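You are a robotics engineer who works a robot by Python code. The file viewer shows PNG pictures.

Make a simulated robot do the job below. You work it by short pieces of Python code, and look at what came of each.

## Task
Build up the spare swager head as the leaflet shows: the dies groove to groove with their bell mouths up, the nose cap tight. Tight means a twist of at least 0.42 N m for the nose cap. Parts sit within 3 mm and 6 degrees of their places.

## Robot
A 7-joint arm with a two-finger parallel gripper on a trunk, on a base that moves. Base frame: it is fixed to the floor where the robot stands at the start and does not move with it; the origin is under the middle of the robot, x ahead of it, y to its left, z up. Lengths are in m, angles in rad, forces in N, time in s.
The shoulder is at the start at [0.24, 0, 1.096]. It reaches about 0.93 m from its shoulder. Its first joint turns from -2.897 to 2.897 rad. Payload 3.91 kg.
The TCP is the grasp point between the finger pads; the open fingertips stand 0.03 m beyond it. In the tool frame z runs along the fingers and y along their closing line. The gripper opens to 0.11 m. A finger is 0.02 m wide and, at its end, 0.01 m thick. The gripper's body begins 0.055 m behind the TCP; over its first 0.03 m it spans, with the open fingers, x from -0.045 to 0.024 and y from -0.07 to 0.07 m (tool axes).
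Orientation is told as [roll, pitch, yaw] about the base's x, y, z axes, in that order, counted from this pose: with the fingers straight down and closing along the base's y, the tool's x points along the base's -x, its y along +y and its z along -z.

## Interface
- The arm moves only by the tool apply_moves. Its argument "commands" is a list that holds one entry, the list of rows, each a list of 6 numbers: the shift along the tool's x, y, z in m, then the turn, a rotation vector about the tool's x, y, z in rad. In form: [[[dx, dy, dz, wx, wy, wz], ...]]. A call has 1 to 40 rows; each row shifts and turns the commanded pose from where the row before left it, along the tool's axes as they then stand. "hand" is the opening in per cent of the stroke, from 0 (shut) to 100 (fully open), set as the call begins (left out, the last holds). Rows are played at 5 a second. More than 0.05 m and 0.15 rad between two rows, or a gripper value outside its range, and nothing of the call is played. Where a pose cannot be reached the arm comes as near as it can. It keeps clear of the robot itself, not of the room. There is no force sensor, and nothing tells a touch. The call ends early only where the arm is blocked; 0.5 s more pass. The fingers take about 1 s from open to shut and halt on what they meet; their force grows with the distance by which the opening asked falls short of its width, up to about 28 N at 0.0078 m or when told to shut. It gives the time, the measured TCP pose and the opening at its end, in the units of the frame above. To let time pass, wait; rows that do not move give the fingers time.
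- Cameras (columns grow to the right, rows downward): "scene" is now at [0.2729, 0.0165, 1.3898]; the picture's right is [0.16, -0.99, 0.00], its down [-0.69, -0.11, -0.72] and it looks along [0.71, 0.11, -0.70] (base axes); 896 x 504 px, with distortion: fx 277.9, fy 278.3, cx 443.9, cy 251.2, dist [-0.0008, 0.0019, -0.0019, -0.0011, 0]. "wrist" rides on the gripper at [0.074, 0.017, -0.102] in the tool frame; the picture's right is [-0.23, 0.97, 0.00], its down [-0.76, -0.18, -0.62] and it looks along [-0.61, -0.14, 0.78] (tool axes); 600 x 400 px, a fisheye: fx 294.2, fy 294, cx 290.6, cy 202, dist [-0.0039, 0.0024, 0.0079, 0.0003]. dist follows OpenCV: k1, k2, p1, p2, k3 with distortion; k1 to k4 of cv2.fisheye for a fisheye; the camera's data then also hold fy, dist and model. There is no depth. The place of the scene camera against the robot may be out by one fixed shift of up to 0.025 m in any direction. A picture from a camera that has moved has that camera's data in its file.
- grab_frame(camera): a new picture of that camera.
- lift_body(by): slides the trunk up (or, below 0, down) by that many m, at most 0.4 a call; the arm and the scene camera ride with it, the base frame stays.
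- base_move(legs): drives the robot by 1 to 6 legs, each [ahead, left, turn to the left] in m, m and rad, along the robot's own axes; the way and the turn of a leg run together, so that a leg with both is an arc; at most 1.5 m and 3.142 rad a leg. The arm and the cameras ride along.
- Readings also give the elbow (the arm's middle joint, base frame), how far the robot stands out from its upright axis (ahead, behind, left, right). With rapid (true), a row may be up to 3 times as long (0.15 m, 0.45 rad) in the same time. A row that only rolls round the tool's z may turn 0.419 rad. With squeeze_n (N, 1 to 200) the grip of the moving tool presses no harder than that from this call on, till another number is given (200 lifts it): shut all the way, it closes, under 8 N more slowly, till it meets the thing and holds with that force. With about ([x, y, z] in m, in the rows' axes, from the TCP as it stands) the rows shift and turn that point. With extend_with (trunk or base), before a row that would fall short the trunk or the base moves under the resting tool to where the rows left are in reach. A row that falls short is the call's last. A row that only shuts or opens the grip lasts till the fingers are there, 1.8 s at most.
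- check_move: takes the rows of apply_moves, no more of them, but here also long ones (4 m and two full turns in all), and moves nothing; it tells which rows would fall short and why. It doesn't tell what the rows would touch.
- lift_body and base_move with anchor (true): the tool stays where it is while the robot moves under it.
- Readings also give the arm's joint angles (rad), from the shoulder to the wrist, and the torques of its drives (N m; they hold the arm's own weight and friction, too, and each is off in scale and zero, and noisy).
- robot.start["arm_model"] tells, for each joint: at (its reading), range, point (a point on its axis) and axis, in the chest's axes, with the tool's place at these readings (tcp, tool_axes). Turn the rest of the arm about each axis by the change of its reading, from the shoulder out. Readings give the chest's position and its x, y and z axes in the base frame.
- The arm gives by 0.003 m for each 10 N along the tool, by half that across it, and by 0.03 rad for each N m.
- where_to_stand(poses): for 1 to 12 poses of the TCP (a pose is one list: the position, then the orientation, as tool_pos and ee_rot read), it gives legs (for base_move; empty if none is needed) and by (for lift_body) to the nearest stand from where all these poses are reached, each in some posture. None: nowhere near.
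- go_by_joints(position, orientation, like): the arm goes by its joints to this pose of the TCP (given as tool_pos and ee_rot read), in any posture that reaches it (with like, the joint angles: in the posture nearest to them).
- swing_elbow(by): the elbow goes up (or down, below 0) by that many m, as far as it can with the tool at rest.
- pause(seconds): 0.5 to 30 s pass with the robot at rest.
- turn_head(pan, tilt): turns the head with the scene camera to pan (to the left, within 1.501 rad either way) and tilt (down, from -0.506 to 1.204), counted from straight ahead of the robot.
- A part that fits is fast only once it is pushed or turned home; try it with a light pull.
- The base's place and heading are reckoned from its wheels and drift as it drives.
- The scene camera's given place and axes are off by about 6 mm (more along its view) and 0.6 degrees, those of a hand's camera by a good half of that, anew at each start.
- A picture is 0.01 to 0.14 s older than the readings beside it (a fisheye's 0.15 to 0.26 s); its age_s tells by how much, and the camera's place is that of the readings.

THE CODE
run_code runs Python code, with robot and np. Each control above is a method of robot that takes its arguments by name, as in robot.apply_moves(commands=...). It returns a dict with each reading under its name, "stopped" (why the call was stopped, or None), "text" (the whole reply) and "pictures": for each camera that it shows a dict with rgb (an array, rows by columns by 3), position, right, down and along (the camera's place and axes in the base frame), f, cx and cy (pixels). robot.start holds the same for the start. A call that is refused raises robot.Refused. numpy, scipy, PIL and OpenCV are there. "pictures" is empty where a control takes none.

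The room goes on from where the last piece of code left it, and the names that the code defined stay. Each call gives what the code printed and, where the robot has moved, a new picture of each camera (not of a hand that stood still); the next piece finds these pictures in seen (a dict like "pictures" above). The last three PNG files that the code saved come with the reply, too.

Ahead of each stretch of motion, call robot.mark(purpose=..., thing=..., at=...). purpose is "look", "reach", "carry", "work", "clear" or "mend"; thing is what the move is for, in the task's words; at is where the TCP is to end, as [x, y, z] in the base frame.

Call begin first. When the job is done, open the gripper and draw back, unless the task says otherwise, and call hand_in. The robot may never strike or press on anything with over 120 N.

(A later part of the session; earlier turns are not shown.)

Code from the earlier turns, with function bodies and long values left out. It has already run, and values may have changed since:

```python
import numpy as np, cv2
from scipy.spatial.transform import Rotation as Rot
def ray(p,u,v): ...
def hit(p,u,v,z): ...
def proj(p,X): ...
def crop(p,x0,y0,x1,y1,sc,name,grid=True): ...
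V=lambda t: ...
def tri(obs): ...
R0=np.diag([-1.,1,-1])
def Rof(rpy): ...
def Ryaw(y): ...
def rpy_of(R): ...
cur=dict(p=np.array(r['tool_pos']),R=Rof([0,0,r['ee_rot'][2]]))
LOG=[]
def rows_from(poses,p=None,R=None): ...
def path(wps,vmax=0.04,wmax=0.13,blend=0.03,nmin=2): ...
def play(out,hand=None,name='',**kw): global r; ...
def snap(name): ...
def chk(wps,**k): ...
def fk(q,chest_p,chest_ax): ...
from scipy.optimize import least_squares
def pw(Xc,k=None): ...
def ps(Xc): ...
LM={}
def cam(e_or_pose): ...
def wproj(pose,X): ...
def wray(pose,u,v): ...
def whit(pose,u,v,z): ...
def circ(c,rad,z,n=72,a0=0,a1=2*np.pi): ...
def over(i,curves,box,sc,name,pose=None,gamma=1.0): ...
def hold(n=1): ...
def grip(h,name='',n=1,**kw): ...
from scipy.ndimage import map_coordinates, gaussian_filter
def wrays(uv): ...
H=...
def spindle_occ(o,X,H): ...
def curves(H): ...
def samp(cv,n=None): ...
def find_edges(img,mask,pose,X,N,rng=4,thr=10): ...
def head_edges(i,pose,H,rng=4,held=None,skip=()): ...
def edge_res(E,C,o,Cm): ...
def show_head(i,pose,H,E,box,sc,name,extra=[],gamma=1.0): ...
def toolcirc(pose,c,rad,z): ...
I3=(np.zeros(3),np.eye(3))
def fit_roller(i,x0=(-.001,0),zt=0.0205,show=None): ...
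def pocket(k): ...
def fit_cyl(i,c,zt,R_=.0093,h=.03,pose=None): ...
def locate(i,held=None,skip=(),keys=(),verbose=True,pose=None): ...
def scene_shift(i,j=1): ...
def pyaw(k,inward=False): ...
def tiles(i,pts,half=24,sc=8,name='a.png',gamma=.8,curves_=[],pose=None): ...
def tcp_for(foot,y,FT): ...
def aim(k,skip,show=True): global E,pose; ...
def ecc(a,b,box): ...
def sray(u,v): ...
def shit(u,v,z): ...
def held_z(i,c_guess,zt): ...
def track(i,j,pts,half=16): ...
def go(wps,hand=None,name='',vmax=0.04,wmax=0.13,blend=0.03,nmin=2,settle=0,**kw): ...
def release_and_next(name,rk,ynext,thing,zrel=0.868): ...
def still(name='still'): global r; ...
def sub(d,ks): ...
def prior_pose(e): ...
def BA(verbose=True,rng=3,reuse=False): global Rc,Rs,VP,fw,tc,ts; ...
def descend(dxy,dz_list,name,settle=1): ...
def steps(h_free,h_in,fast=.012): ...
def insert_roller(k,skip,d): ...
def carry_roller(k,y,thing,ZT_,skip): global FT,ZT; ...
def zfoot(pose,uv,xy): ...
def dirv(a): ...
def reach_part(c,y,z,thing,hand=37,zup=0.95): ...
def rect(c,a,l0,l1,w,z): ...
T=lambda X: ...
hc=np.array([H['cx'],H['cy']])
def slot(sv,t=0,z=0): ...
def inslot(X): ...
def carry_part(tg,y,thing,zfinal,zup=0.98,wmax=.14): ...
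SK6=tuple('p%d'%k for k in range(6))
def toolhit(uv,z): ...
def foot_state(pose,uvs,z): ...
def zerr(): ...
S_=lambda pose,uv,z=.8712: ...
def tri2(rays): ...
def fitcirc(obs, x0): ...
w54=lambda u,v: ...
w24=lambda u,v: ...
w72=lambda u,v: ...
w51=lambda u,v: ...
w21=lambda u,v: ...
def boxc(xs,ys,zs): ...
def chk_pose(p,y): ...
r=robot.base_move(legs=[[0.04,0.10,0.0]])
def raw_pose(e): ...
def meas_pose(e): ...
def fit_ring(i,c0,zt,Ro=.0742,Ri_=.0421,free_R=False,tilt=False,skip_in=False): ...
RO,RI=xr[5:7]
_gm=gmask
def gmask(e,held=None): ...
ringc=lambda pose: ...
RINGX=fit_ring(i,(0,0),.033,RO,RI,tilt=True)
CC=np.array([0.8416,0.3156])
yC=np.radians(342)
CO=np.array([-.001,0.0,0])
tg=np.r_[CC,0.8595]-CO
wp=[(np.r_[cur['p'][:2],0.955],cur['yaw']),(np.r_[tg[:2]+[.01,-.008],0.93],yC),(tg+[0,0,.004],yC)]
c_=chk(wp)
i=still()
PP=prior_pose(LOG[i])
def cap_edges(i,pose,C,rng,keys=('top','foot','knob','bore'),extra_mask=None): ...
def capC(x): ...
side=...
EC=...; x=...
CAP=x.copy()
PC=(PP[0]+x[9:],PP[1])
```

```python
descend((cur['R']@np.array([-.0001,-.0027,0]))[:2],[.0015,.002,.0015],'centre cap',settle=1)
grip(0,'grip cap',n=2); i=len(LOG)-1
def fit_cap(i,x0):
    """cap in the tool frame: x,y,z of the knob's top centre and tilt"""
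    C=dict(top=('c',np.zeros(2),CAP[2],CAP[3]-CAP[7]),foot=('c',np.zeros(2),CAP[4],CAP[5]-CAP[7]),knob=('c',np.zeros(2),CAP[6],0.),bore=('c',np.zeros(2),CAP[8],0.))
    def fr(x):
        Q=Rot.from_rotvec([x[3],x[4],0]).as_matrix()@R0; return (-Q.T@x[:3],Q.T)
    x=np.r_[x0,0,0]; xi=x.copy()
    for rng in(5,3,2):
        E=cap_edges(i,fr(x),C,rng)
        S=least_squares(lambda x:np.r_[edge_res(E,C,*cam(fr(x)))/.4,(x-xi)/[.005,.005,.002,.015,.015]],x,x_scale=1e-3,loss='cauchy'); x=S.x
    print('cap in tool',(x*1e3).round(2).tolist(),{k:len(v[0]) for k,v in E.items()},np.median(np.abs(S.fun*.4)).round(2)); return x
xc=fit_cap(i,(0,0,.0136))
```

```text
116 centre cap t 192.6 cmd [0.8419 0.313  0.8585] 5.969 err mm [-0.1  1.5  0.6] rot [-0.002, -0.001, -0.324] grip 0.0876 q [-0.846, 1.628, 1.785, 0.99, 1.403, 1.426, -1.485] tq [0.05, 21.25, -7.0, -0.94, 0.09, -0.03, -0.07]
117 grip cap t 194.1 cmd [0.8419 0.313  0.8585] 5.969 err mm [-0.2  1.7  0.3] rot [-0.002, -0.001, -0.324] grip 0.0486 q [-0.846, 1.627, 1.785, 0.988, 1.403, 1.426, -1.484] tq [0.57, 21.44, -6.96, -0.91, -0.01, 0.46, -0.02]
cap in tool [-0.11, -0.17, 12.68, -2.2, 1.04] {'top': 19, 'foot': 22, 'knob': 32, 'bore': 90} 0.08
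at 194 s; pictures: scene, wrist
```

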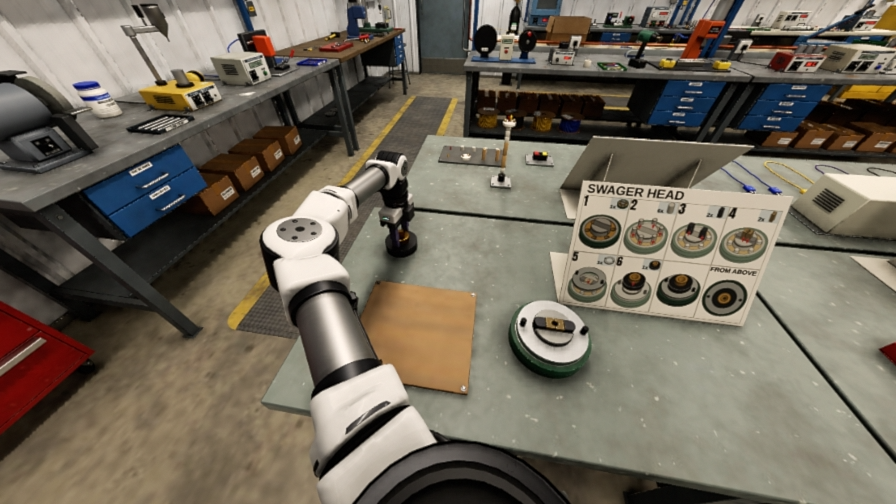

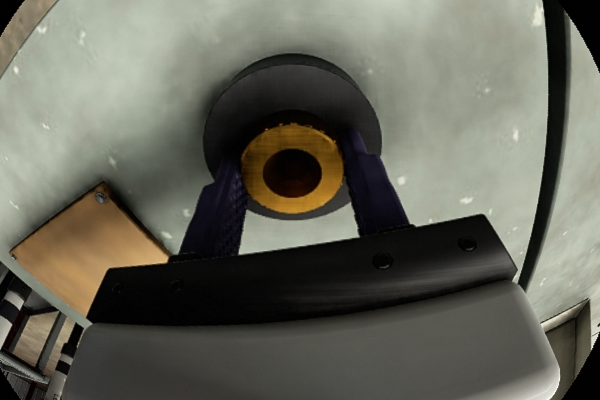

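```python
p113=locate(113,'ring',SK6+('s-',))[0]; RCEN=(p113[0]+p113[1]@RINGX[:3]); print('ring centre',RCEN,(RCEN[:2]-hc)*1e3)
CO=np.array([-.002,0.0,-.0003]); FC=np.array([xc[0],xc[1],xc[2]+.0475])
tg=tcp_for(np.r_[hc,0.879],yC,FC)-CO
wp=[(np.r_[cur['p'][:2],0.935],yC),(tg+[-.03,.022,.02],yC),(tg+[0,0,.012],yC),(tg,yC)]
c_=chk(wp,vmax=.035); assert c_.startswith('every'),c_
robot.mark(purpose="carry", thing="nose cap", at=[H['cx'],H['cy'],0.912])
go(wp,name='cap above head',vmax=.035); i=still(); xc=fit_cap(i,xc[:3])
def locate_ring(i,verbose=True):
    e=LOG[i]; img=gaussian_filter(e['w']['rgb'].astype(float),(.5,.5,0)); m=_gm(e); p0_,R0_=meas_pose(e)
    cv2.fillConvexPoly(m,cv2.convexHull(np.vstack([wproj(I3,circ(xc[:2],.050,xc[2]+dz)) for dz in(.02,.0475)]).astype(np.int32)),1)
    C={'o':('c',RCEN[:2],RO,RCEN[2])}; x=np.zeros(6)
    for rng in(5,3,2):
        ps_=(p0_+x[:3],Rot.from_rotvec(x[3:]).as_matrix()@R0_); X,N=samp(C['o'],160); ed=find_edges(img,m,ps_,X,N,rng,20); E={'o':(ed,wrays(ed[:,:2]))}
        S=least_squares(lambda x:np.r_[edge_res(E,C,*cam((p0_+x[:3],Rot.from_rotvec(x[3:]).as_matrix()@R0_)))/.5,x[:2]/.003,x[2]/.001,x[3:]/.0015],x,x_scale=1e-3,loss='cauchy'); x=S.x
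    ps_=(p0_+x[:3],Rot.from_rotvec(x[3:]).as_matrix()@R0_)
    if verbose: print('ring fit',(x*1e3).round(1),len(ed),np.median(np.abs(S.fun*.5)).round(2),'true-cmd',((ps_[0]-e['p'])*1e3).round(1))
    return ps_,E
pose,E=locate_ring(i); foot=pose[0]+pose[1]@np.array([xc[0],xc[1],xc[2]+.0475]); d=np.r_[hc,0]-foot; print('to spindle',(d[:2]*1e3).round(2),foot[2])
show_head(i,pose,H,E,(150,0,440,250),5,'a.png',gamma=.7,extra=[circ(RCEN,RO,RCEN[2])])
```

```text
locate 113 d [-0.2  0.6  0.2 -0.  -0.3 -0.6] n {'Rs': 8, 's+': 23} med 0.12 true-cmd [-1.9  0.1  0.2] [ 4.0000e-04  7.0000e-04 -1.6872e+00]
ring centre [1.2156311  0.02223978 0.84864485] [0.5326826  0.29992558]
118 cap above head t 198.3 cmd [1.217  0.0221 0.9395] 5.969 err mm [ 1.1 -2.  -0.1] rot [-0.003, -0.001, -0.324] grip 0.0486 q [-0.649, 1.923, 1.63, 2.122, 1.292, 1.34, -2.791] tq [-0.15, 14.49, -9.77, -2.94, -0.09, 0.1, -0.13]
119 still t 198.8 cmd [1.217  0.0221 0.9395] 5.969 err mm [ 1.  -1.7  0. ] rot [-0.003, -0.001, -0.324] grip 0.0486 q [-0.649, 1.923, 1.63, 2.122, 1.292, 1.34, -2.791] tq [-0.35, 14.57, -9.81, -2.56, -0.04, 0.07, -0.03]
cap in tool [-0.2, -0.19, 12.78, -2.01, 1.15] {'top': 19, 'foot': 22, 'knob': 32, 'bore': 90} 0.07
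ring fit [ 6.8  0.2  0.3  0.5 65.4  0. ] 93 0.27 true-cmd [5.6 0.2 0.5]
to spindle [-3.7   0.04] 0.8798293813011431
at 199 s; pictures: scene, wrist, a.png
```

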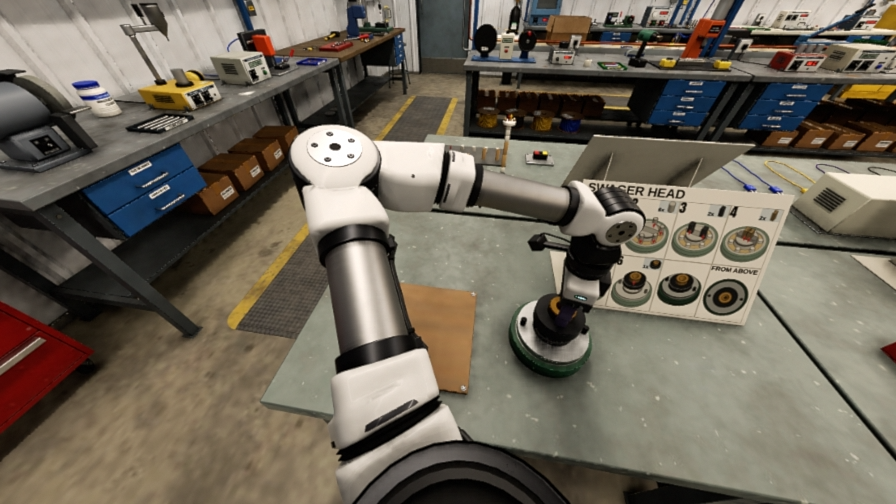

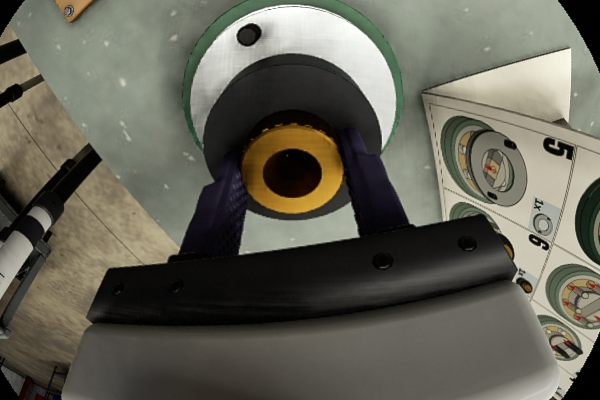

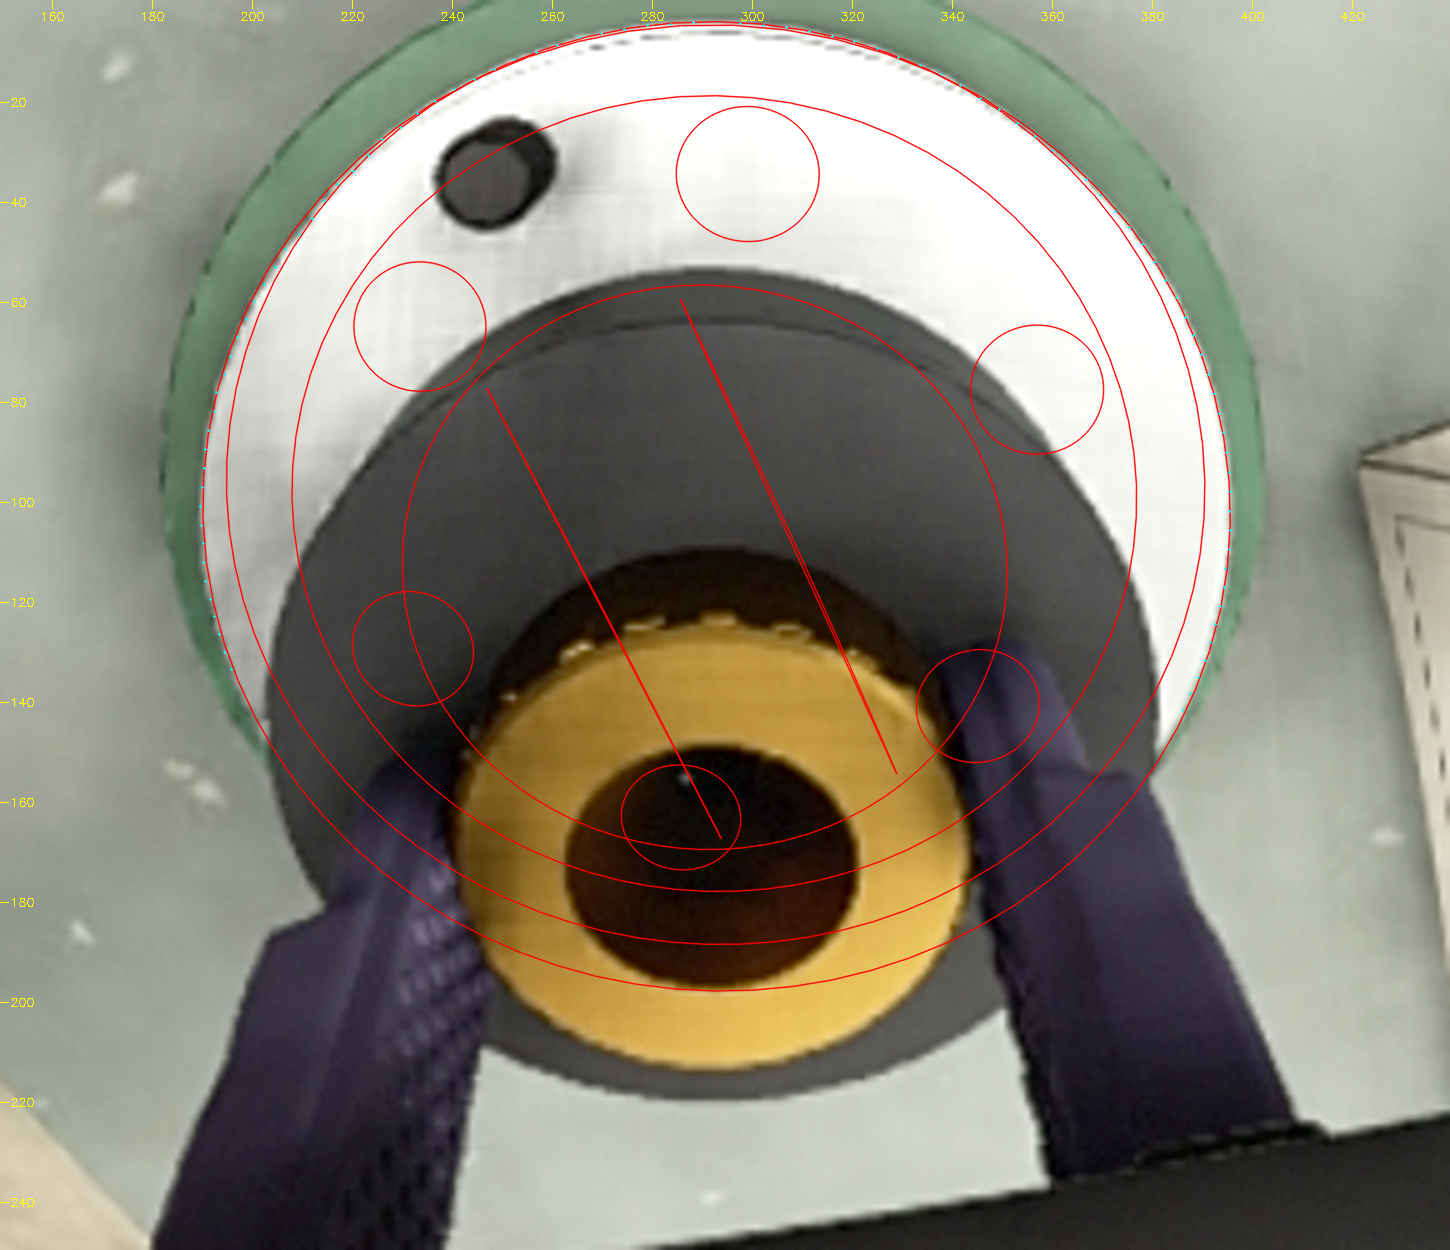

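```python
def locate_ring(i,verbose=True):
    e=LOG[i]; img=gaussian_filter(e['w']['rgb'].astype(float),(.5,.5,0)); m=_gm(e); p0_,R0_=meas_pose(e)
    cv2.fillConvexPoly(m,cv2.convexHull(np.vstack([wproj(I3,circ(xc[:2],.050,xc[2]+dz)) for dz in(.02,.0475)]).astype(np.int32)),1)
    C={'o':('c',RCEN[:2],RO,RCEN[2]),'w':('c',hc,H['Rw'],H['zt'])}; x=np.zeros(6)
    for rng in(4,3,2):
        ps_=(p0_+x[:3],Rot.from_rotvec(x[3:]).as_matrix()@R0_); o,_=cam(ps_); u=o[:2]-hc; u/=np.linalg.norm(u); E={}
        for k in C:
            X,N=samp(C[k],160); f_=N[:,:2]@u; ok=f_<.35 if k=='o' else f_>.86
            ed=find_edges(img,m,ps_,X[ok],N[ok],rng,20)
            if len(ed): E[k]=(ed,wrays(ed[:,:2]))
        def f(x):
            e_=edge_res(E,C,*cam((p0_+x[:3],Rot.from_rotvec(x[3:]).as_matrix()@R0_)))/.5; e_=np.sign(e_)*np.sqrt(2*(np.sqrt(1+e_**2)-1))
            return np.r_[e_,x[:2]/.003,x[2]/.001,x[3:]/.0015]
        S=least_squares(f,x,x_scale=1e-3); x=S.x
    ps_=(p0_+x[:3],Rot.from_rotvec(x[3:]).as_matrix()@R0_)
    if verbose: print('ring fit',(x*1e3).round(1),{k:len(v[0]) for k,v in E.items()},np.median(np.abs(S.fun*.5)).round(2),'true-cmd',((ps_[0]-e['p'])*1e3).round(1))
    return ps_,E
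def cap_state(i):
    global xc,pose,E
    xc=fit_cap(i,xc[:3]); pose,E=locate_ring(i); foot=pose[0]+pose[1]@np.array([xc[0],xc[1],xc[2]+.0475]); d=np.r_[hc,0]-foot; print('to spindle',(d[:2]*1e3).round(2),'foot z',foot[2].round(4)); return d,foot[2]
d,zf=cap_state(i)
over(i,[circ(RCEN,RO,RCEN[2]),circ(hc,H['Rw'],H['zt']),LM['nr'][None]],(50,0,420,170),4,'a.png',pose=pose,gamma=.8)
```

```text
cap in tool [-0.2, -0.19, 12.78, -2.01, 1.15] {'top': 19, 'foot': 22, 'knob': 32, 'bore': 90} 0.07
ring fit [-0.5  0.2  0.3 -0.   0.1  0. ] {'o': 30, 'w': 25} 0.11 true-cmd [-1.8  0.1  0.5]
to spindle [-0.29  0.11] foot z 0.8797
at 199 s; pictures: a.png
```

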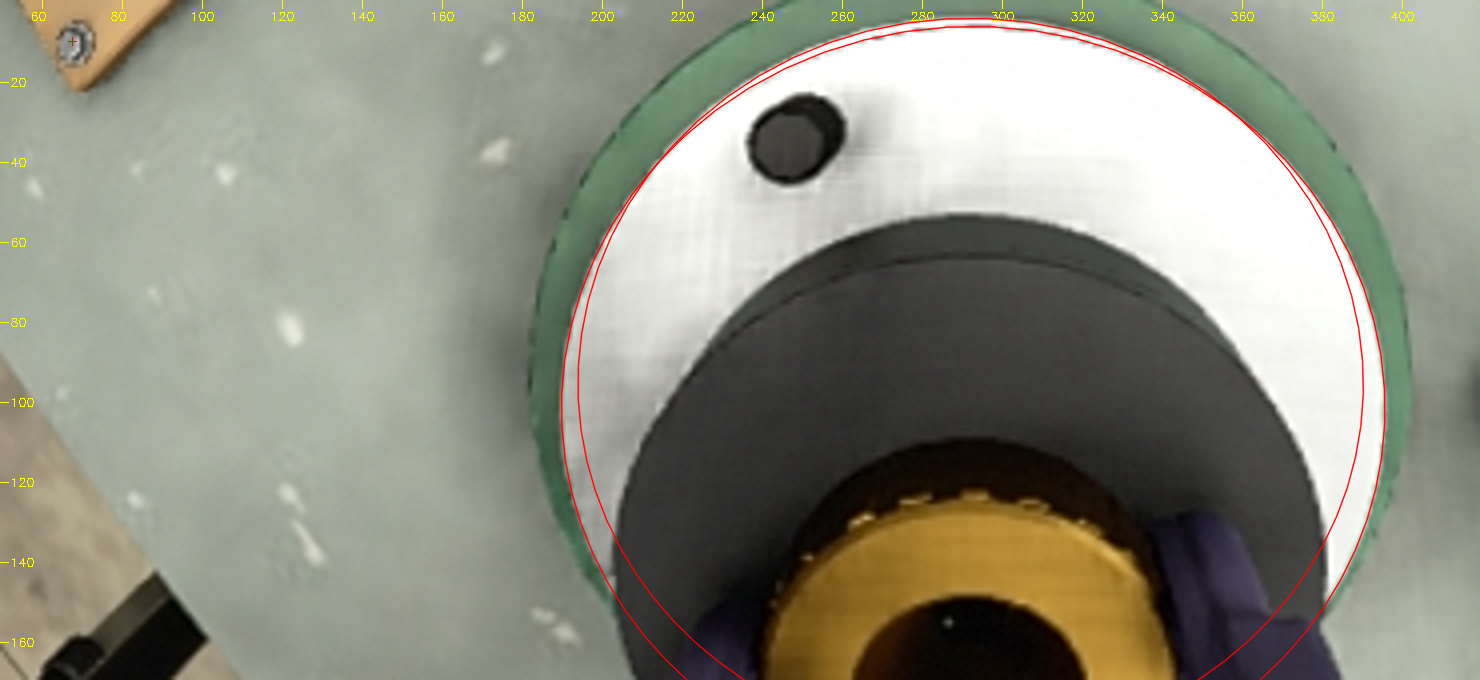

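```python
descend(d[:2],[.002,.003,.003,.003,.002],'cap over backers',settle=1)
for st in ([.002,.0025,.0025],[.002,.002,.001]):
    if zerr()>.002: break
    descend((0,0),st,'cap down',settle=1)
i=still(); d,zf=cap_state(i); print(zerr())
```

```text
120 cap over backers t 200.0 cmd [1.2168 0.0222 0.9265] 5.969 err mm [-0.2 -2.4  1. ] rot [-0.003, -0.001, -0.324] grip 0.0486 q [-0.644, 1.911, 1.658, 2.128, 1.318, 1.321, -2.798] tq [0.11, 14.47, -9.49, -2.71, 0.04, 0.2, -0.03]
121 cap down t 201.0 cmd [1.2168 0.0222 0.9195] 5.969 err mm [-0.4 -2.7 -0.1] rot [-0.002, -0.001, -0.324] grip 0.0486 q [-0.641, 1.902, 1.674, 2.131, 1.335, 1.311, -2.803] tq [-0.82, 14.36, -9.3, -1.65, -0.07, 0.21, -0.05]
122 cap down t 201.9 cmd [1.2168 0.0222 0.9145] 5.969 err mm [-0.6 -2.8  2.1] rot [0.0, -0.004, -0.324] grip 0.0484 q [-0.639, 1.899, 1.682, 2.133, 1.344, 1.304, -2.808] tq [-1.03, 13.99, -8.21, -1.88, -0.48, 0.89, 0.03]
123 still t 202.4 cmd [1.2168 0.0222 0.9145] 5.969 err mm [-0.6 -2.8  2.1] rot [0.0, -0.004, -0.324] grip 0.0484 q [-0.639, 1.899, 1.682, 2.133, 1.344, 1.304, -2.808] tq [-0.95, 14.22, -7.63, -1.55, -0.16, 0.76, -0.1]
cap in tool [-0.35, -0.18, 13.05, -1.01, 1.86] {'top': 18, 'foot': 22, 'knob': 32, 'bore': 90} 0.08
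ring fit [0.4 0.2 0.4 0.  0.  0. ] {'o': 40, 'w': 28} 0.11 true-cmd [-1.7 -0.4  1.8]
to spindle [-0.4   0.37] foot z 0.8557
0.00212378150244219
at 202 s; pictures: scene, wrist
```

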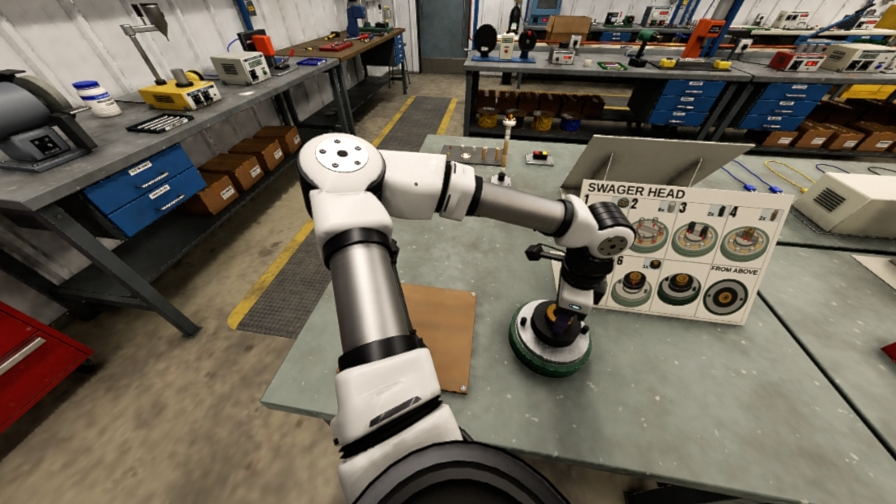

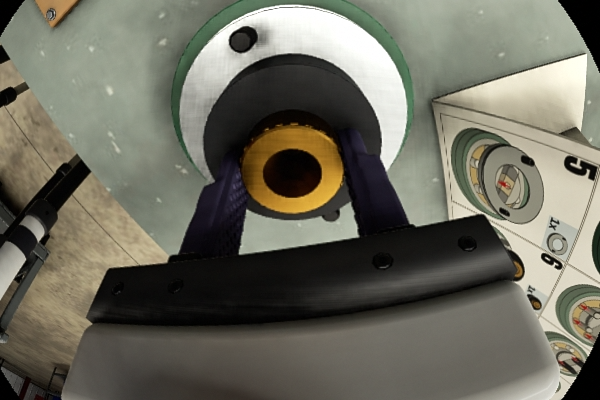

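```python
robot.mark(purpose="work", thing="nose cap", at=[H['cx'],H['cy'],0.91])
def twist(ang,dz,dxy=(0,0),step=.14,name='twist',settle=1):
    n=max(1,int(np.ceil(abs(ang)/step))); t=(np.arange(n)+1)/n
    out=np.array([np.r_[cur['p']+np.r_[np.array(dxy)*min(1,2*q),-dz*q],cur['yaw']-ang*q] for q in t]); out=np.vstack([out]+[out[-1:]]*settle)
    play(out,None,name)
    ye=(r['ee_rot'][2]-cur['yaw']+np.pi)%(2*np.pi)-np.pi
    print('   turned',round(np.degrees(yC-cur['yaw'])),'deg; yaw lag',round(ye,4),'z err',round(zerr()*1e3,1),'q7 torque',r['joint torques'][6],'q7',r['joint angles'][6])
twist(np.radians(60),.0005,(.0004,.0004)); d,zf=cap_state(len(LOG)-1)
```

```text
124 twist t 204.5 cmd [1.2172 0.0226 0.914 ] 4.922 err mm [-1.1 -3.3  2.3] rot [-0.001, -0.003, -1.371] grip 0.0484 q [-0.644, 1.817, 1.635, 2.131, 1.391, 1.388, -1.777] tq [-0.29, 13.47, -7.58, -1.42, 0.16, 0.44, 0.08]
   turned 60 deg; yaw lag -0.0096 z err 2.3 q7 torque 0.08 q7 -1.777
cap in tool [-0.33, -0.12, 13.01, -1.0, 0.52] {'top': 19, 'foot': 22, 'knob': 32, 'bore': 89} 0.11
ring fit [ 0.2  0.9  0.6  0.1 -0.1  0. ] {'o': 30, 'w': 28} 0.11 true-cmd [-1.8 -0.6  2. ]
to spindle [-0.26  0.37] foot z 0.8555
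at 205 s; pictures: scene, wrist
```

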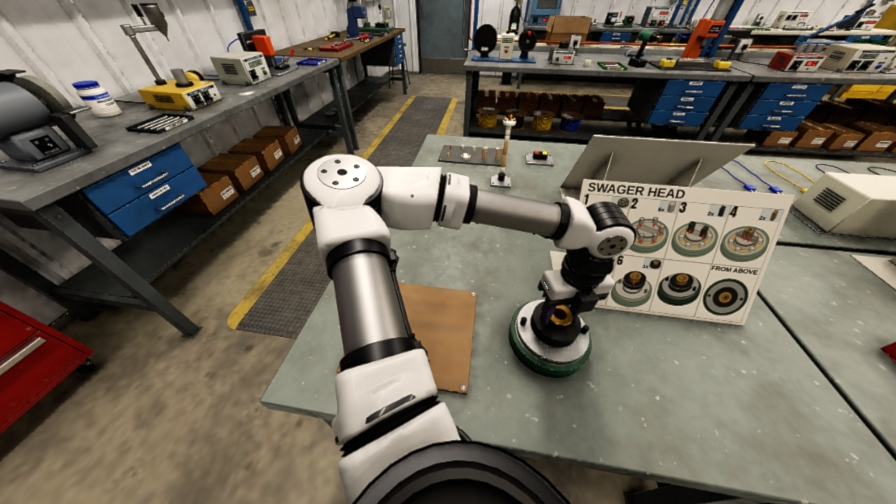

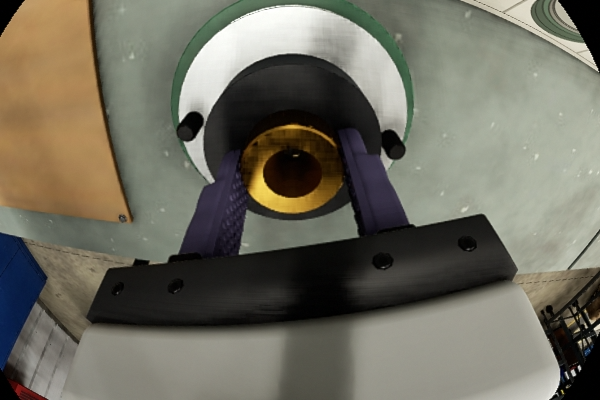

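```python
def tq7(): return r['joint torques'][6]+.06
for ang in (75,60):
    twist(np.radians(ang),.0025*ang/360); d,zf=cap_state(len(LOG)-1)
    if tq7()>.3: break
```

```text
125 twist t 207.0 cmd [1.2172 0.0226 0.9135] 3.613 err mm [-0.7 -1.8  1.7] rot [0.002, 0.001, -2.679] grip 0.0483 q [-0.649, 1.749, 1.597, 2.133, 1.433, 1.454, -0.48] tq [-1.58, 13.1, -7.65, 0.24, -0.6, 0.84, 0.05]
   turned 135 deg; yaw lag -0.0086 z err 1.7 q7 torque 0.05 q7 -0.48
cap in tool [-0.24, -0.12, 12.9, -1.6, -1.16] {'top': 19, 'foot': 22, 'knob': 32, 'bore': 69} 0.14
ring fit [ 0.5  0.4  0.3  0.2 -0.   0. ] {'o': 39, 'w': 27} 0.13 true-cmd [-1.7 -0.9  2. ]
to spindle [-0.16  0.24] foot z 0.8551
126 twist t 209.2 cmd [1.2172 0.0226 0.913 ] 2.566 err mm [-0.7 -1.6  1.9] rot [0.0, -0.001, 2.554] grip 0.0483 q [-0.648, 1.693, 1.571, 2.133, 1.468, 1.504, 0.564] tq [-0.7, 12.83, -6.81, 1.27, -0.67, 0.66, -0.03]
   turned 195 deg; yaw lag -0.0116 z err 1.9 q7 torque -0.03 q7 0.564
cap in tool [-0.21, -0.15, 12.89, -0.3, -0.25] {'top': 19, 'foot': 21, 'knob': 32, 'bore': 84} 0.13
ring fit [ 0.2 -0.6  0.3 -0.4  0.5 -0. ] {'o': 39, 'w': 27} 0.19 true-cmd [-1.7 -1.3  2. ]
to spindle [-0.27  0.34] foot z 0.8546
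at 209 s; pictures: scene, wrist
```

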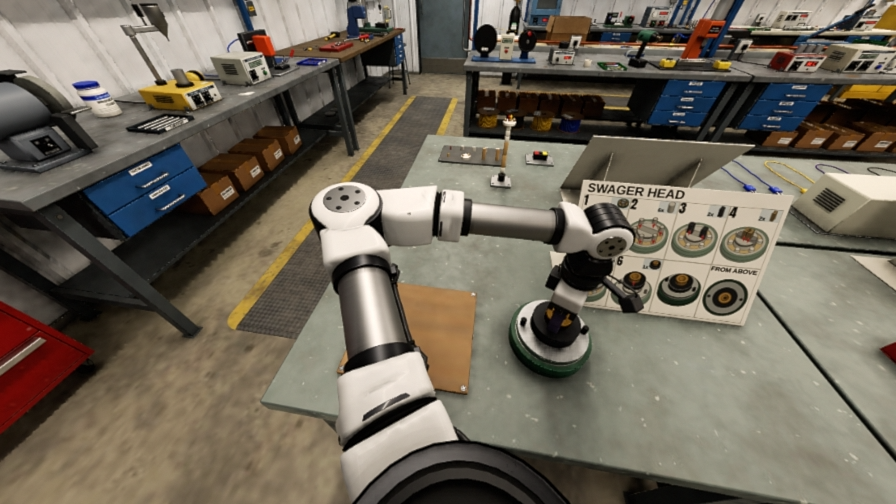

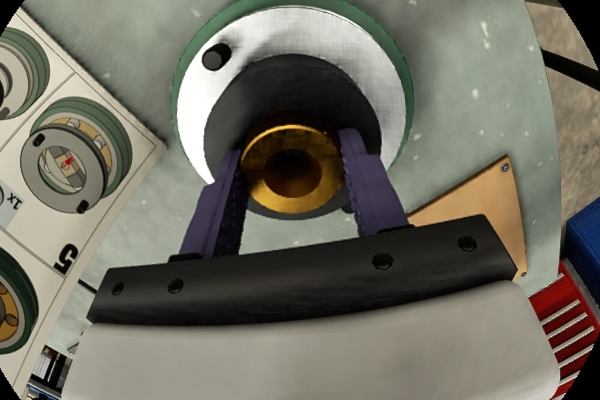

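```python
robot.mark(purpose="work", thing="nose cap", at=[1.2172,0.0226,0.9125])
twist(np.radians(40), .0025*40/360, dxy=(0.0002,-0.0003), name='tw235')
print(r['joint torques'], r['joint angles'])
```

```text
127 tw235 t 210.5 cmd [1.2174 0.0223 0.9128] 1.868 err mm [-0.7 -1.3  1.9] rot [-0.002, -0.003, 1.853] grip 0.0483 q [-0.648, 1.674, 1.56, 2.133, 1.48, 1.525, 1.26] tq [-0.13, 12.69, -6.27, 0.69, -0.78, 0.9, -0.04]
   turned 235 deg; yaw lag -0.0145 z err 1.9 q7 torque -0.04 q7 1.26
[-0.13, 12.69, -6.27, 0.69, -0.78, 0.9, -0.04] [-0.648, 1.674, 1.56, 2.133, 1.48, 1.525, 1.26]
at 211 s; pictures: scene, wrist
```

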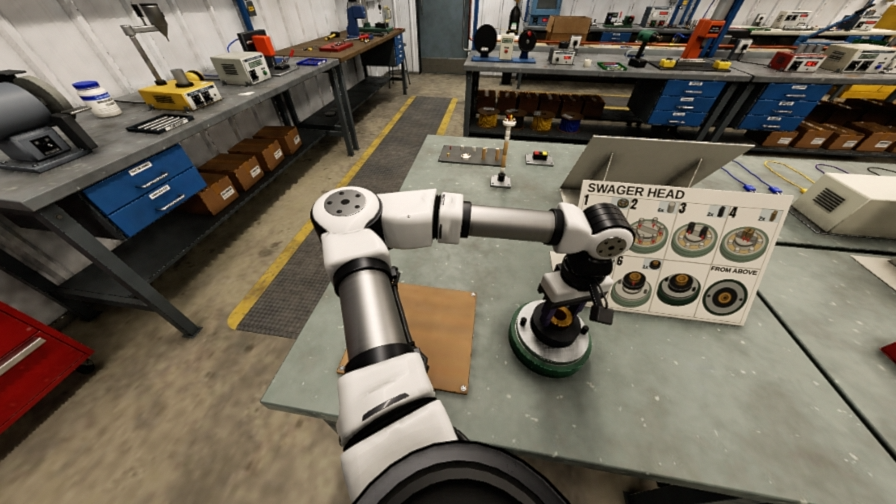

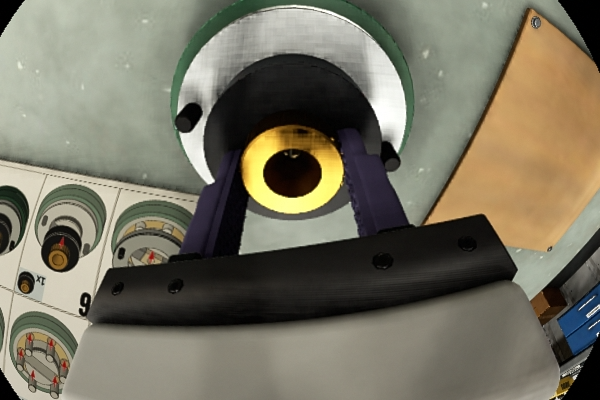

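```python
for k in range(4):
    twist(np.radians(20), .0025*20/360, name='tw')
    if abs(tq7())>0.2 or r['joint angles'][6]>2.55: break
print(r['joint torques'], r['joint angles'])
```

```text
128 tw t 211.5 cmd [1.2174 0.0223 0.9126] 1.518 err mm [-1.2 -1.1  1.6] rot [-0.001, -0.003, 1.511] grip 0.0483 q [-0.648, 1.665, 1.555, 2.135, 1.487, 1.532, 1.6] tq [-1.1, 13.61, -6.79, 0.74, -0.65, 0.68, 0.01]
   turned 255 deg; yaw lag -0.0074 z err 1.6 q7 torque 0.01 q7 1.6
129 tw t 212.4 cmd [1.2174 0.0223 0.9125] 1.169 err mm [-1.1 -1.1  1.5] rot [0.0, 0.002, 1.159] grip 0.0483 q [-0.648, 1.655, 1.552, 2.133, 1.491, 1.541, 1.953] tq [-1.13, 12.93, -6.85, -0.28, -0.08, 0.7, 0.02]
   turned 275 deg; yaw lag -0.0104 z err 1.5 q7 torque 0.02 q7 1.953
130 tw t 213.4 cmd [1.2174 0.0223 0.9123] 0.82 err mm [-1.1 -1.1  1.6] rot [0.0, -0.001, 0.808] grip 0.0483 q [-0.648, 1.639, 1.536, 2.131, 1.494, 1.564, 2.304] tq [-1.22, 13.16, -6.87, -0.22, -0.23, 0.86, 0.02]
   turned 295 deg; yaw lag -0.0123 z err 1.6 q7 torque 0.02 q7 2.304
131 tw t 214.3 cmd [1.2174 0.0223 0.9122] 0.471 err mm [-1.  -1.2  1.6] rot [0.0, -0.003, 0.463] grip 0.0483 q [-0.648, 1.632, 1.532, 2.133, 1.499, 1.569, 2.648] tq [-1.15, 12.48, -7.11, 1.03, -0.74, 0.85, -0.05]
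   turned 315 deg; yaw lag -0.0082 z err 1.6 q7 torque -0.05 q7 2.648
[-1.15, 12.48, -7.11, 1.03, -0.74, 0.85, -0.05] [-0.648, 1.632, 1.532, 2.133, 1.499, 1.569, 2.648]
at 214 s; pictures: scene, wrist
```

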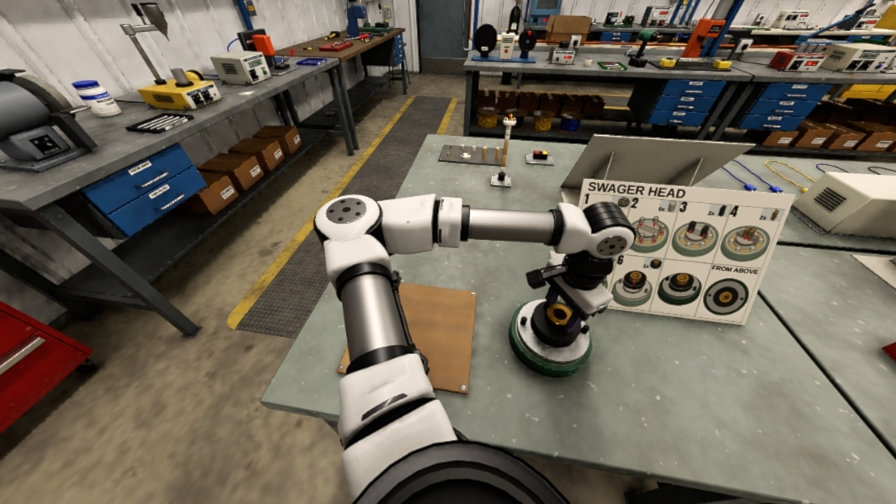

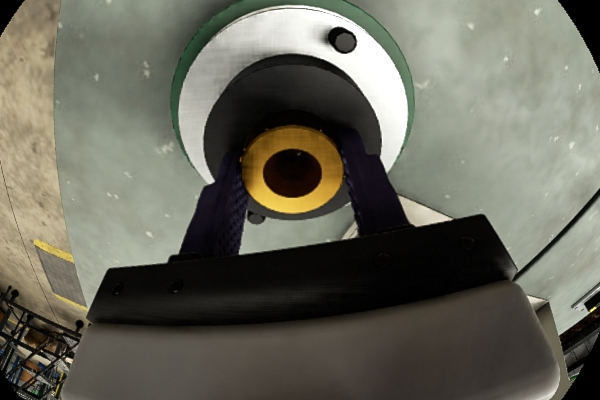

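```python
snap('now'); i=len(LOG)-1
print(cap_state(i))
print(robot.start['arm_model'].keys() if isinstance(robot.start['arm_model'],dict) else robot.start['arm_model'])
print(robot.start['arm_model'])
```

```text
132 now t 214.3 cmd [1.2174 0.0223 0.9122] 0.471 err mm [-1.  -1.2  1.6] rot [0.0, -0.003, 0.463] grip 0.0483 q [-0.648, 1.632, 1.532, 2.133, 1.499, 1.569, 2.648] tq [-1.15, 12.48, -7.11, 1.03, -0.74, 0.85, -0.05]
cap in tool [-0.33, -0.16, 13.03, 1.05, 0.08] {'top': 19, 'foot': 22, 'knob': 32, 'bore': 90} 0.08
ring fit [ 0.1 -0.3  0.6  0.1  0.   0. ] {'o': 40, 'w': 27} 0.09 true-cmd [-2.3 -0.6  2.2]
to spindle [-0.41  0.18] foot z 0.8539
(array([-4.12281338e-04,  1.77791351e-04, -8.53852268e-01]), np.float64(0.853852267750962))
dict_keys(['at', 'range', 'point', 'axis', 'slides', 'tcp', 'tool_axes'])
{'at': [-1.95686, 1.63276, 1.102, 2.35724, 1.18368, 1.849, 2.6714], 'range': [[-2.86234, 2.86234], [-1.15192, 2.16421], [-2.56563, 2.56563], [0.03491, 2.56563], [-2.86234, 2.86234], [-2.00713, 2.00713], [-3.00197, 3.00197]], 'point': [[0.1, 0.0, 0.1], [0.1, 0.0, 0.0], [0.0594, 0.0999, 0.0067], [-0.0058, 0.3438, 0.0382], [0.1045, 0.3244, 0.0827], [0.3144, 0.2178, 0.1499], [0.3144, 0.2178, 0.0799]], 'axis': [[0.0, 0.0, -1.0], [0.9264, 0.3766, 0.0], [-0.3759, 0.9246, 0.062], [0.3978, 0.2214, -0.8904], [0.8573, -0.4355, 0.2747], [0.4529, 0.8916, -0.0001], [0.0, -0.0001, -1.0]], 'slides': [False, False, False, False, False, False, False], 'tcp': [0.3144, 0.2178, -0.0551], 'tool_axes': [[-1.0, -0.0002, 0.0], [-0.0002, 1.0, -0.0001], [0.0, -0.0001, -1.0]]}
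at 214 s; pictures: none, as the robot has not moved
```

```python
robot.mark(purpose="reach", thing="nose cap", at=[1.2169,0.0217,0.914])
p0=cur['p'].copy(); y0=cur['yaw']
p1=p0+np.array([-0.0004,-0.0005,0.0018])
back=np.radians(300)
n=14
out=[np.r_[p1,y0],np.r_[p1,y0]]
w=np.array([.5,.85]+[1]*(n-4)+[.85,.5]); w=np.cumsum(w)/w.sum()
print('max step',np.diff(np.r_[0,w]).max()*back)
if np.diff(np.r_[0,w]).max()*back>0.415:
    n=15; w=np.array([.5,.85]+[1]*(n-4)+[.85,.5]); w=np.cumsum(w)/w.sum(); print('max step',np.diff(np.r_[0,w]).max()*back)
out+=[np.r_[p1,y0+back*q] for q in w]
out=np.array(out)
rows=rows_from([(o[:3].copy(),Ryaw(o[3])) for o in out])
print(np.round(rows,4))
c=robot.check_move(commands=[rows]); print(c['text'])
```

```text
max step 0.41228250047110193
[[ 6.000e-04 -3.000e-04 -1.800e-03  0.000e+00  0.000e+00  0.000e+00]
 [ 0.000e+00  0.000e+00  0.000e+00  0.000e+00  0.000e+00  0.000e+00]
 [ 0.000e+00  0.000e+00  0.000e+00  0.000e+00  0.000e+00 -2.061e-01]
 [ 0.000e+00  0.000e+00  0.000e+00  0.000e+00  0.000e+00 -3.504e-01]
 [ 0.000e+00  0.000e+00  0.000e+00  0.000e+00  0.000e+00 -4.123e-01]
 [ 0.000e+00  0.000e+00  0.000e+00  0.000e+00  0.000e+00 -4.123e-01]
 [ 0.000e+00  0.000e+00  0.000e+00  0.000e+00  0.000e+00 -4.123e-01]
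 [ 0.000e+00  0.000e+00  0.000e+00  0.000e+00  0.000e+00 -4.123e-01]
 [ 0.000e+00  0.000e+00  0.000e+00  0.000e+00  0.000e+00 -4.123e-01]
 [ 0.000e+00  0.000e+00  0.000e+00  0.000e+00  0.000e+00 -4.123e-01]
 [ 0.000e+00  0.000e+00  0.000e+00  0.000e+00  0.000e+00 -4.123e-01]
 [ 0.000e+00  0.000e+00  0.000e+00  0.000e+00  0.000e+00 -4.123e-01]
 [ 0.000e+00  0.000e+00  0.000e+00  0.000e+00  0.000e+00 -4.123e-01]
 [ 0.000e+00  0.000e+00  0.000e+00  0.000e+00  0.000e+00 -4.123e-01]
 [ 0.000e+00  0.000e+00  0.000e+00  0.000e+00  0.000e+00 -3.504e-01]
 [ 0.000e+00  0.000e+00  0.000e+00  0.000e+00  0.000e+00 -2.061e-01]]
every row is in reach
at 214 s; pictures: scene, wrist
```

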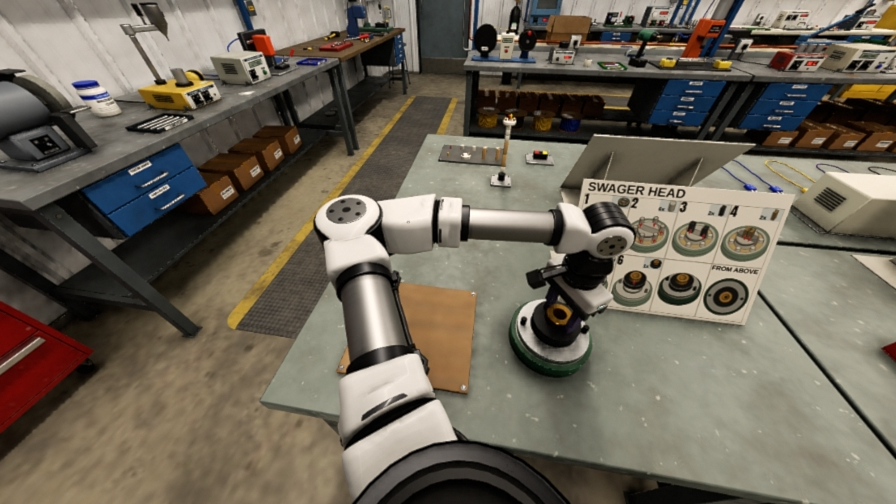

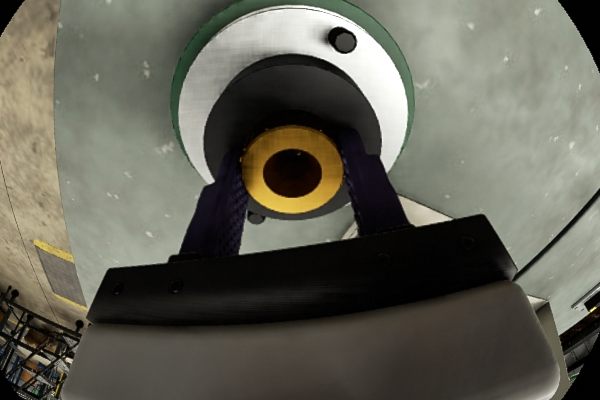

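```python
play(out[:2],65,'ease+open')
assert r['tool_opening' if 'tool_opening' in r else [k for k in r if 'grip' in k or 'open' in k][0]] is not None
print({k:r[k] for k in r if k not in ('pictures','text')})
```

```text
133 ease+open t 215.1 cmd [1.217  0.0218 0.914 ] 0.471 err mm [-2.4 -2.5 -0.4] rot [0.0, 0.002, 0.46] grip 0.0712 q [-0.649, 1.632, 1.534, 2.135, 1.499, 1.571, 2.649] tq [0.05, 13.78, -8.13, -0.45, 0.04, -0.06, -0.12]
{'stopped': None, 'time_s': 215.1, 'tool_pos': [1.2146, 0.0193, 0.9136], 'ee_rot': [0.0, 0.002, 0.46], 'grip_width': 0.0712, 'joint angles': [-0.649, 1.632, 1.534, 2.135, 1.499, 1.571, 2.649], 'joint torques': [0.05, 13.78, -8.13, -0.45, 0.04, -0.06, -0.12], 'elbow': [0.8511, -0.0037, 1.1166], "joints allow a turn about the tool's z of": [0.349, -5.76], 'trunk travel left (down, up)': [-0.611, 0.071], 'robot x, y, heading': [0.9804, -0.5678, 1.456], 'stands out': [0.673, 0.34, 0.34, 0.34], 'chest position': [0.9959, -0.4304, 1.093], 'chest axes': [[0.115, 0.9934, 0.0], [-0.9934, 0.115, 0.0], [0.0, 0.0, 1.0]], 'head pan, tilt': [0.159, 0.77]}
at 215 s; pictures: scene, wrist
```

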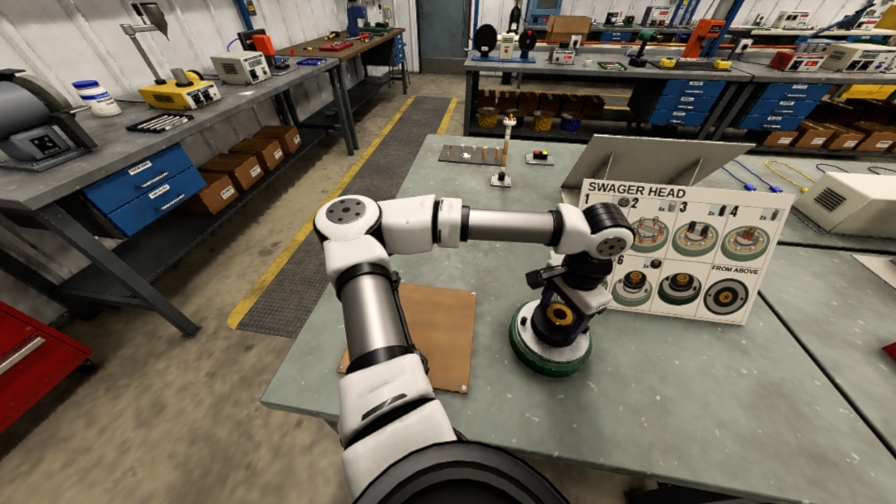

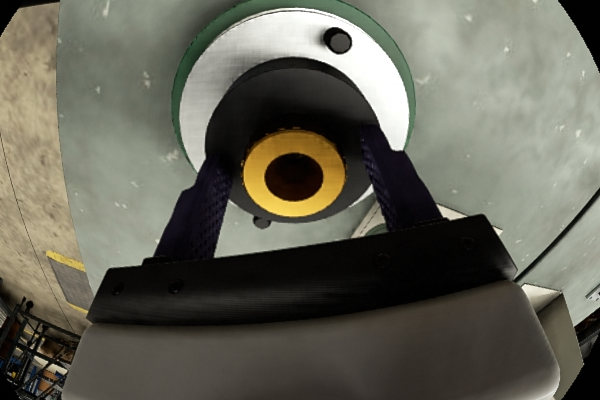

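```python
snap('now'); i=len(LOG)-1
try:
    xc_=fit_cap(i,xc[:3]); print(cur['R']@np.array([xc_[0],xc_[1],0])*1e3)
    pose_,E_=locate_ring(i); print(pose_[0], hc)
except Exception as e: print('err',e)
```

```text
134 now t 215.1 cmd [1.217  0.0218 0.914 ] 0.471 err mm [-2.4 -2.5 -0.4] rot [0.0, 0.002, 0.46] grip 0.0712 q [-0.649, 1.632, 1.534, 2.135, 1.499, 1.571, 2.649] tq [0.05, 13.78, -8.13, -0.45, 0.04, -0.06, -0.12]
cap in tool [-2.05, 0.23, 12.12, 1.37, -1.38] {'top': 27, 'foot': 22, 'knob': 39, 'bore': 90} 0.1
[1.71941279 1.13810498 0.        ]
ring fit [ 0.7 -0.5  0.2  0.   0.  -0. ] {'o': 30, 'w': 28} 0.08 true-cmd [-3.1 -1.2 -0.6]
[1.21387166 0.020685   0.91336174] [1.21509842 0.02193985]
at 215 s; pictures: none, as the robot has not moved
```

```python
y0=cur['yaw']; p2=cur['p']+np.array([0.0015,0.0012,0.0])
a0=0.14
n=13; w=np.array([.85]+[1]*(n-2)+[.6]); w=np.cumsum(w)/w.sum()
print(np.diff(np.r_[0,w]).max()*(back-a0))
out=np.array([np.r_[p2,y0+a0]]+[np.r_[p2,y0+a0+(back-a0)*q] for q in w]+[np.r_[p2,y0+back]])
play(out,None,'roll back')
yC=yC+back   # keep the count of the cap's total turn
i=len(LOG)-1
xc_=fit_cap(i,xc[:3]); print(cur['R']@np.array([xc_[0],xc_[1],0])*1e3)
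```

```text
0.4093162856211242
135 roll back t 218.4 cmd [1.2185 0.023  0.914 ] 5.707 err mm [ 0.1 -2.6 -0.5] rot [-0.003, 0.0, -0.585] grip 0.0712 q [-0.63, 1.869, 1.681, 2.129, 1.368, 1.325, -2.557] tq [-0.1, 13.65, -8.05, -1.89, -0.16, 0.12, -0.07]
cap in tool [0.05, -0.41, 12.2, -1.25, -0.58] {'top': 26, 'foot': 22, 'knob': 39, 'bore': 90} 0.11
[-0.2620467 -0.3138684  0.       ]
at 218 s; pictures: scene, wrist
```

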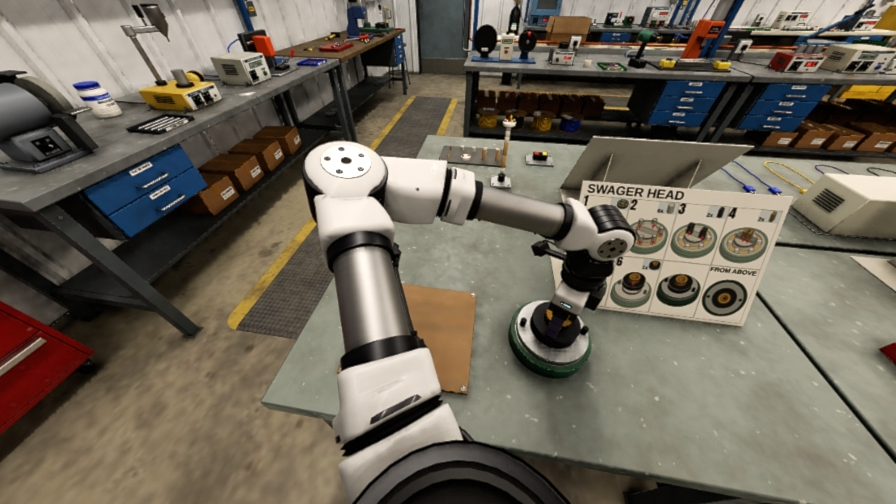

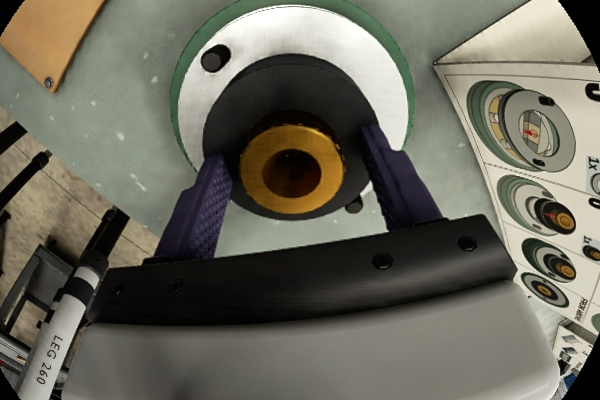

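```python
robot.mark(purpose="work", thing="nose cap", at=[1.2183,0.0227,0.912])
grip(0,'regrip cap')
print(r['joint torques'])
twist(np.radians(20), .0010+.0021*20/360, dxy=(-0.0002,-0.0003), name='tw')
```

```text
136 regrip cap t 219.7 cmd [1.2185 0.023  0.914 ] 5.707 err mm [-0.9 -2.8 -0.5] rot [-0.004, 0.0, -0.585] grip 0.049 q [-0.632, 1.869, 1.681, 2.129, 1.367, 1.326, -2.555] tq [-0.56, 13.79, -8.09, -3.15, 0.43, 0.04, 0.08]
[-0.56, 13.79, -8.09, -3.15, 0.43, 0.04, 0.08]
137 tw t 220.7 cmd [1.2183 0.0227 0.9129] 5.358 err mm [-0.9 -2.8  0.5] rot [-0.003, -0.001, -0.934] grip 0.049 q [-0.635, 1.84, 1.656, 2.129, 1.382, 1.361, -2.215] tq [-0.25, 13.17, -7.4, -2.78, 0.58, 0.04, 0.03]
   turned 335 deg; yaw lag -0.009 z err 0.5 q7 torque 0.03 q7 -2.215
at 221 s; pictures: scene, wrist
```

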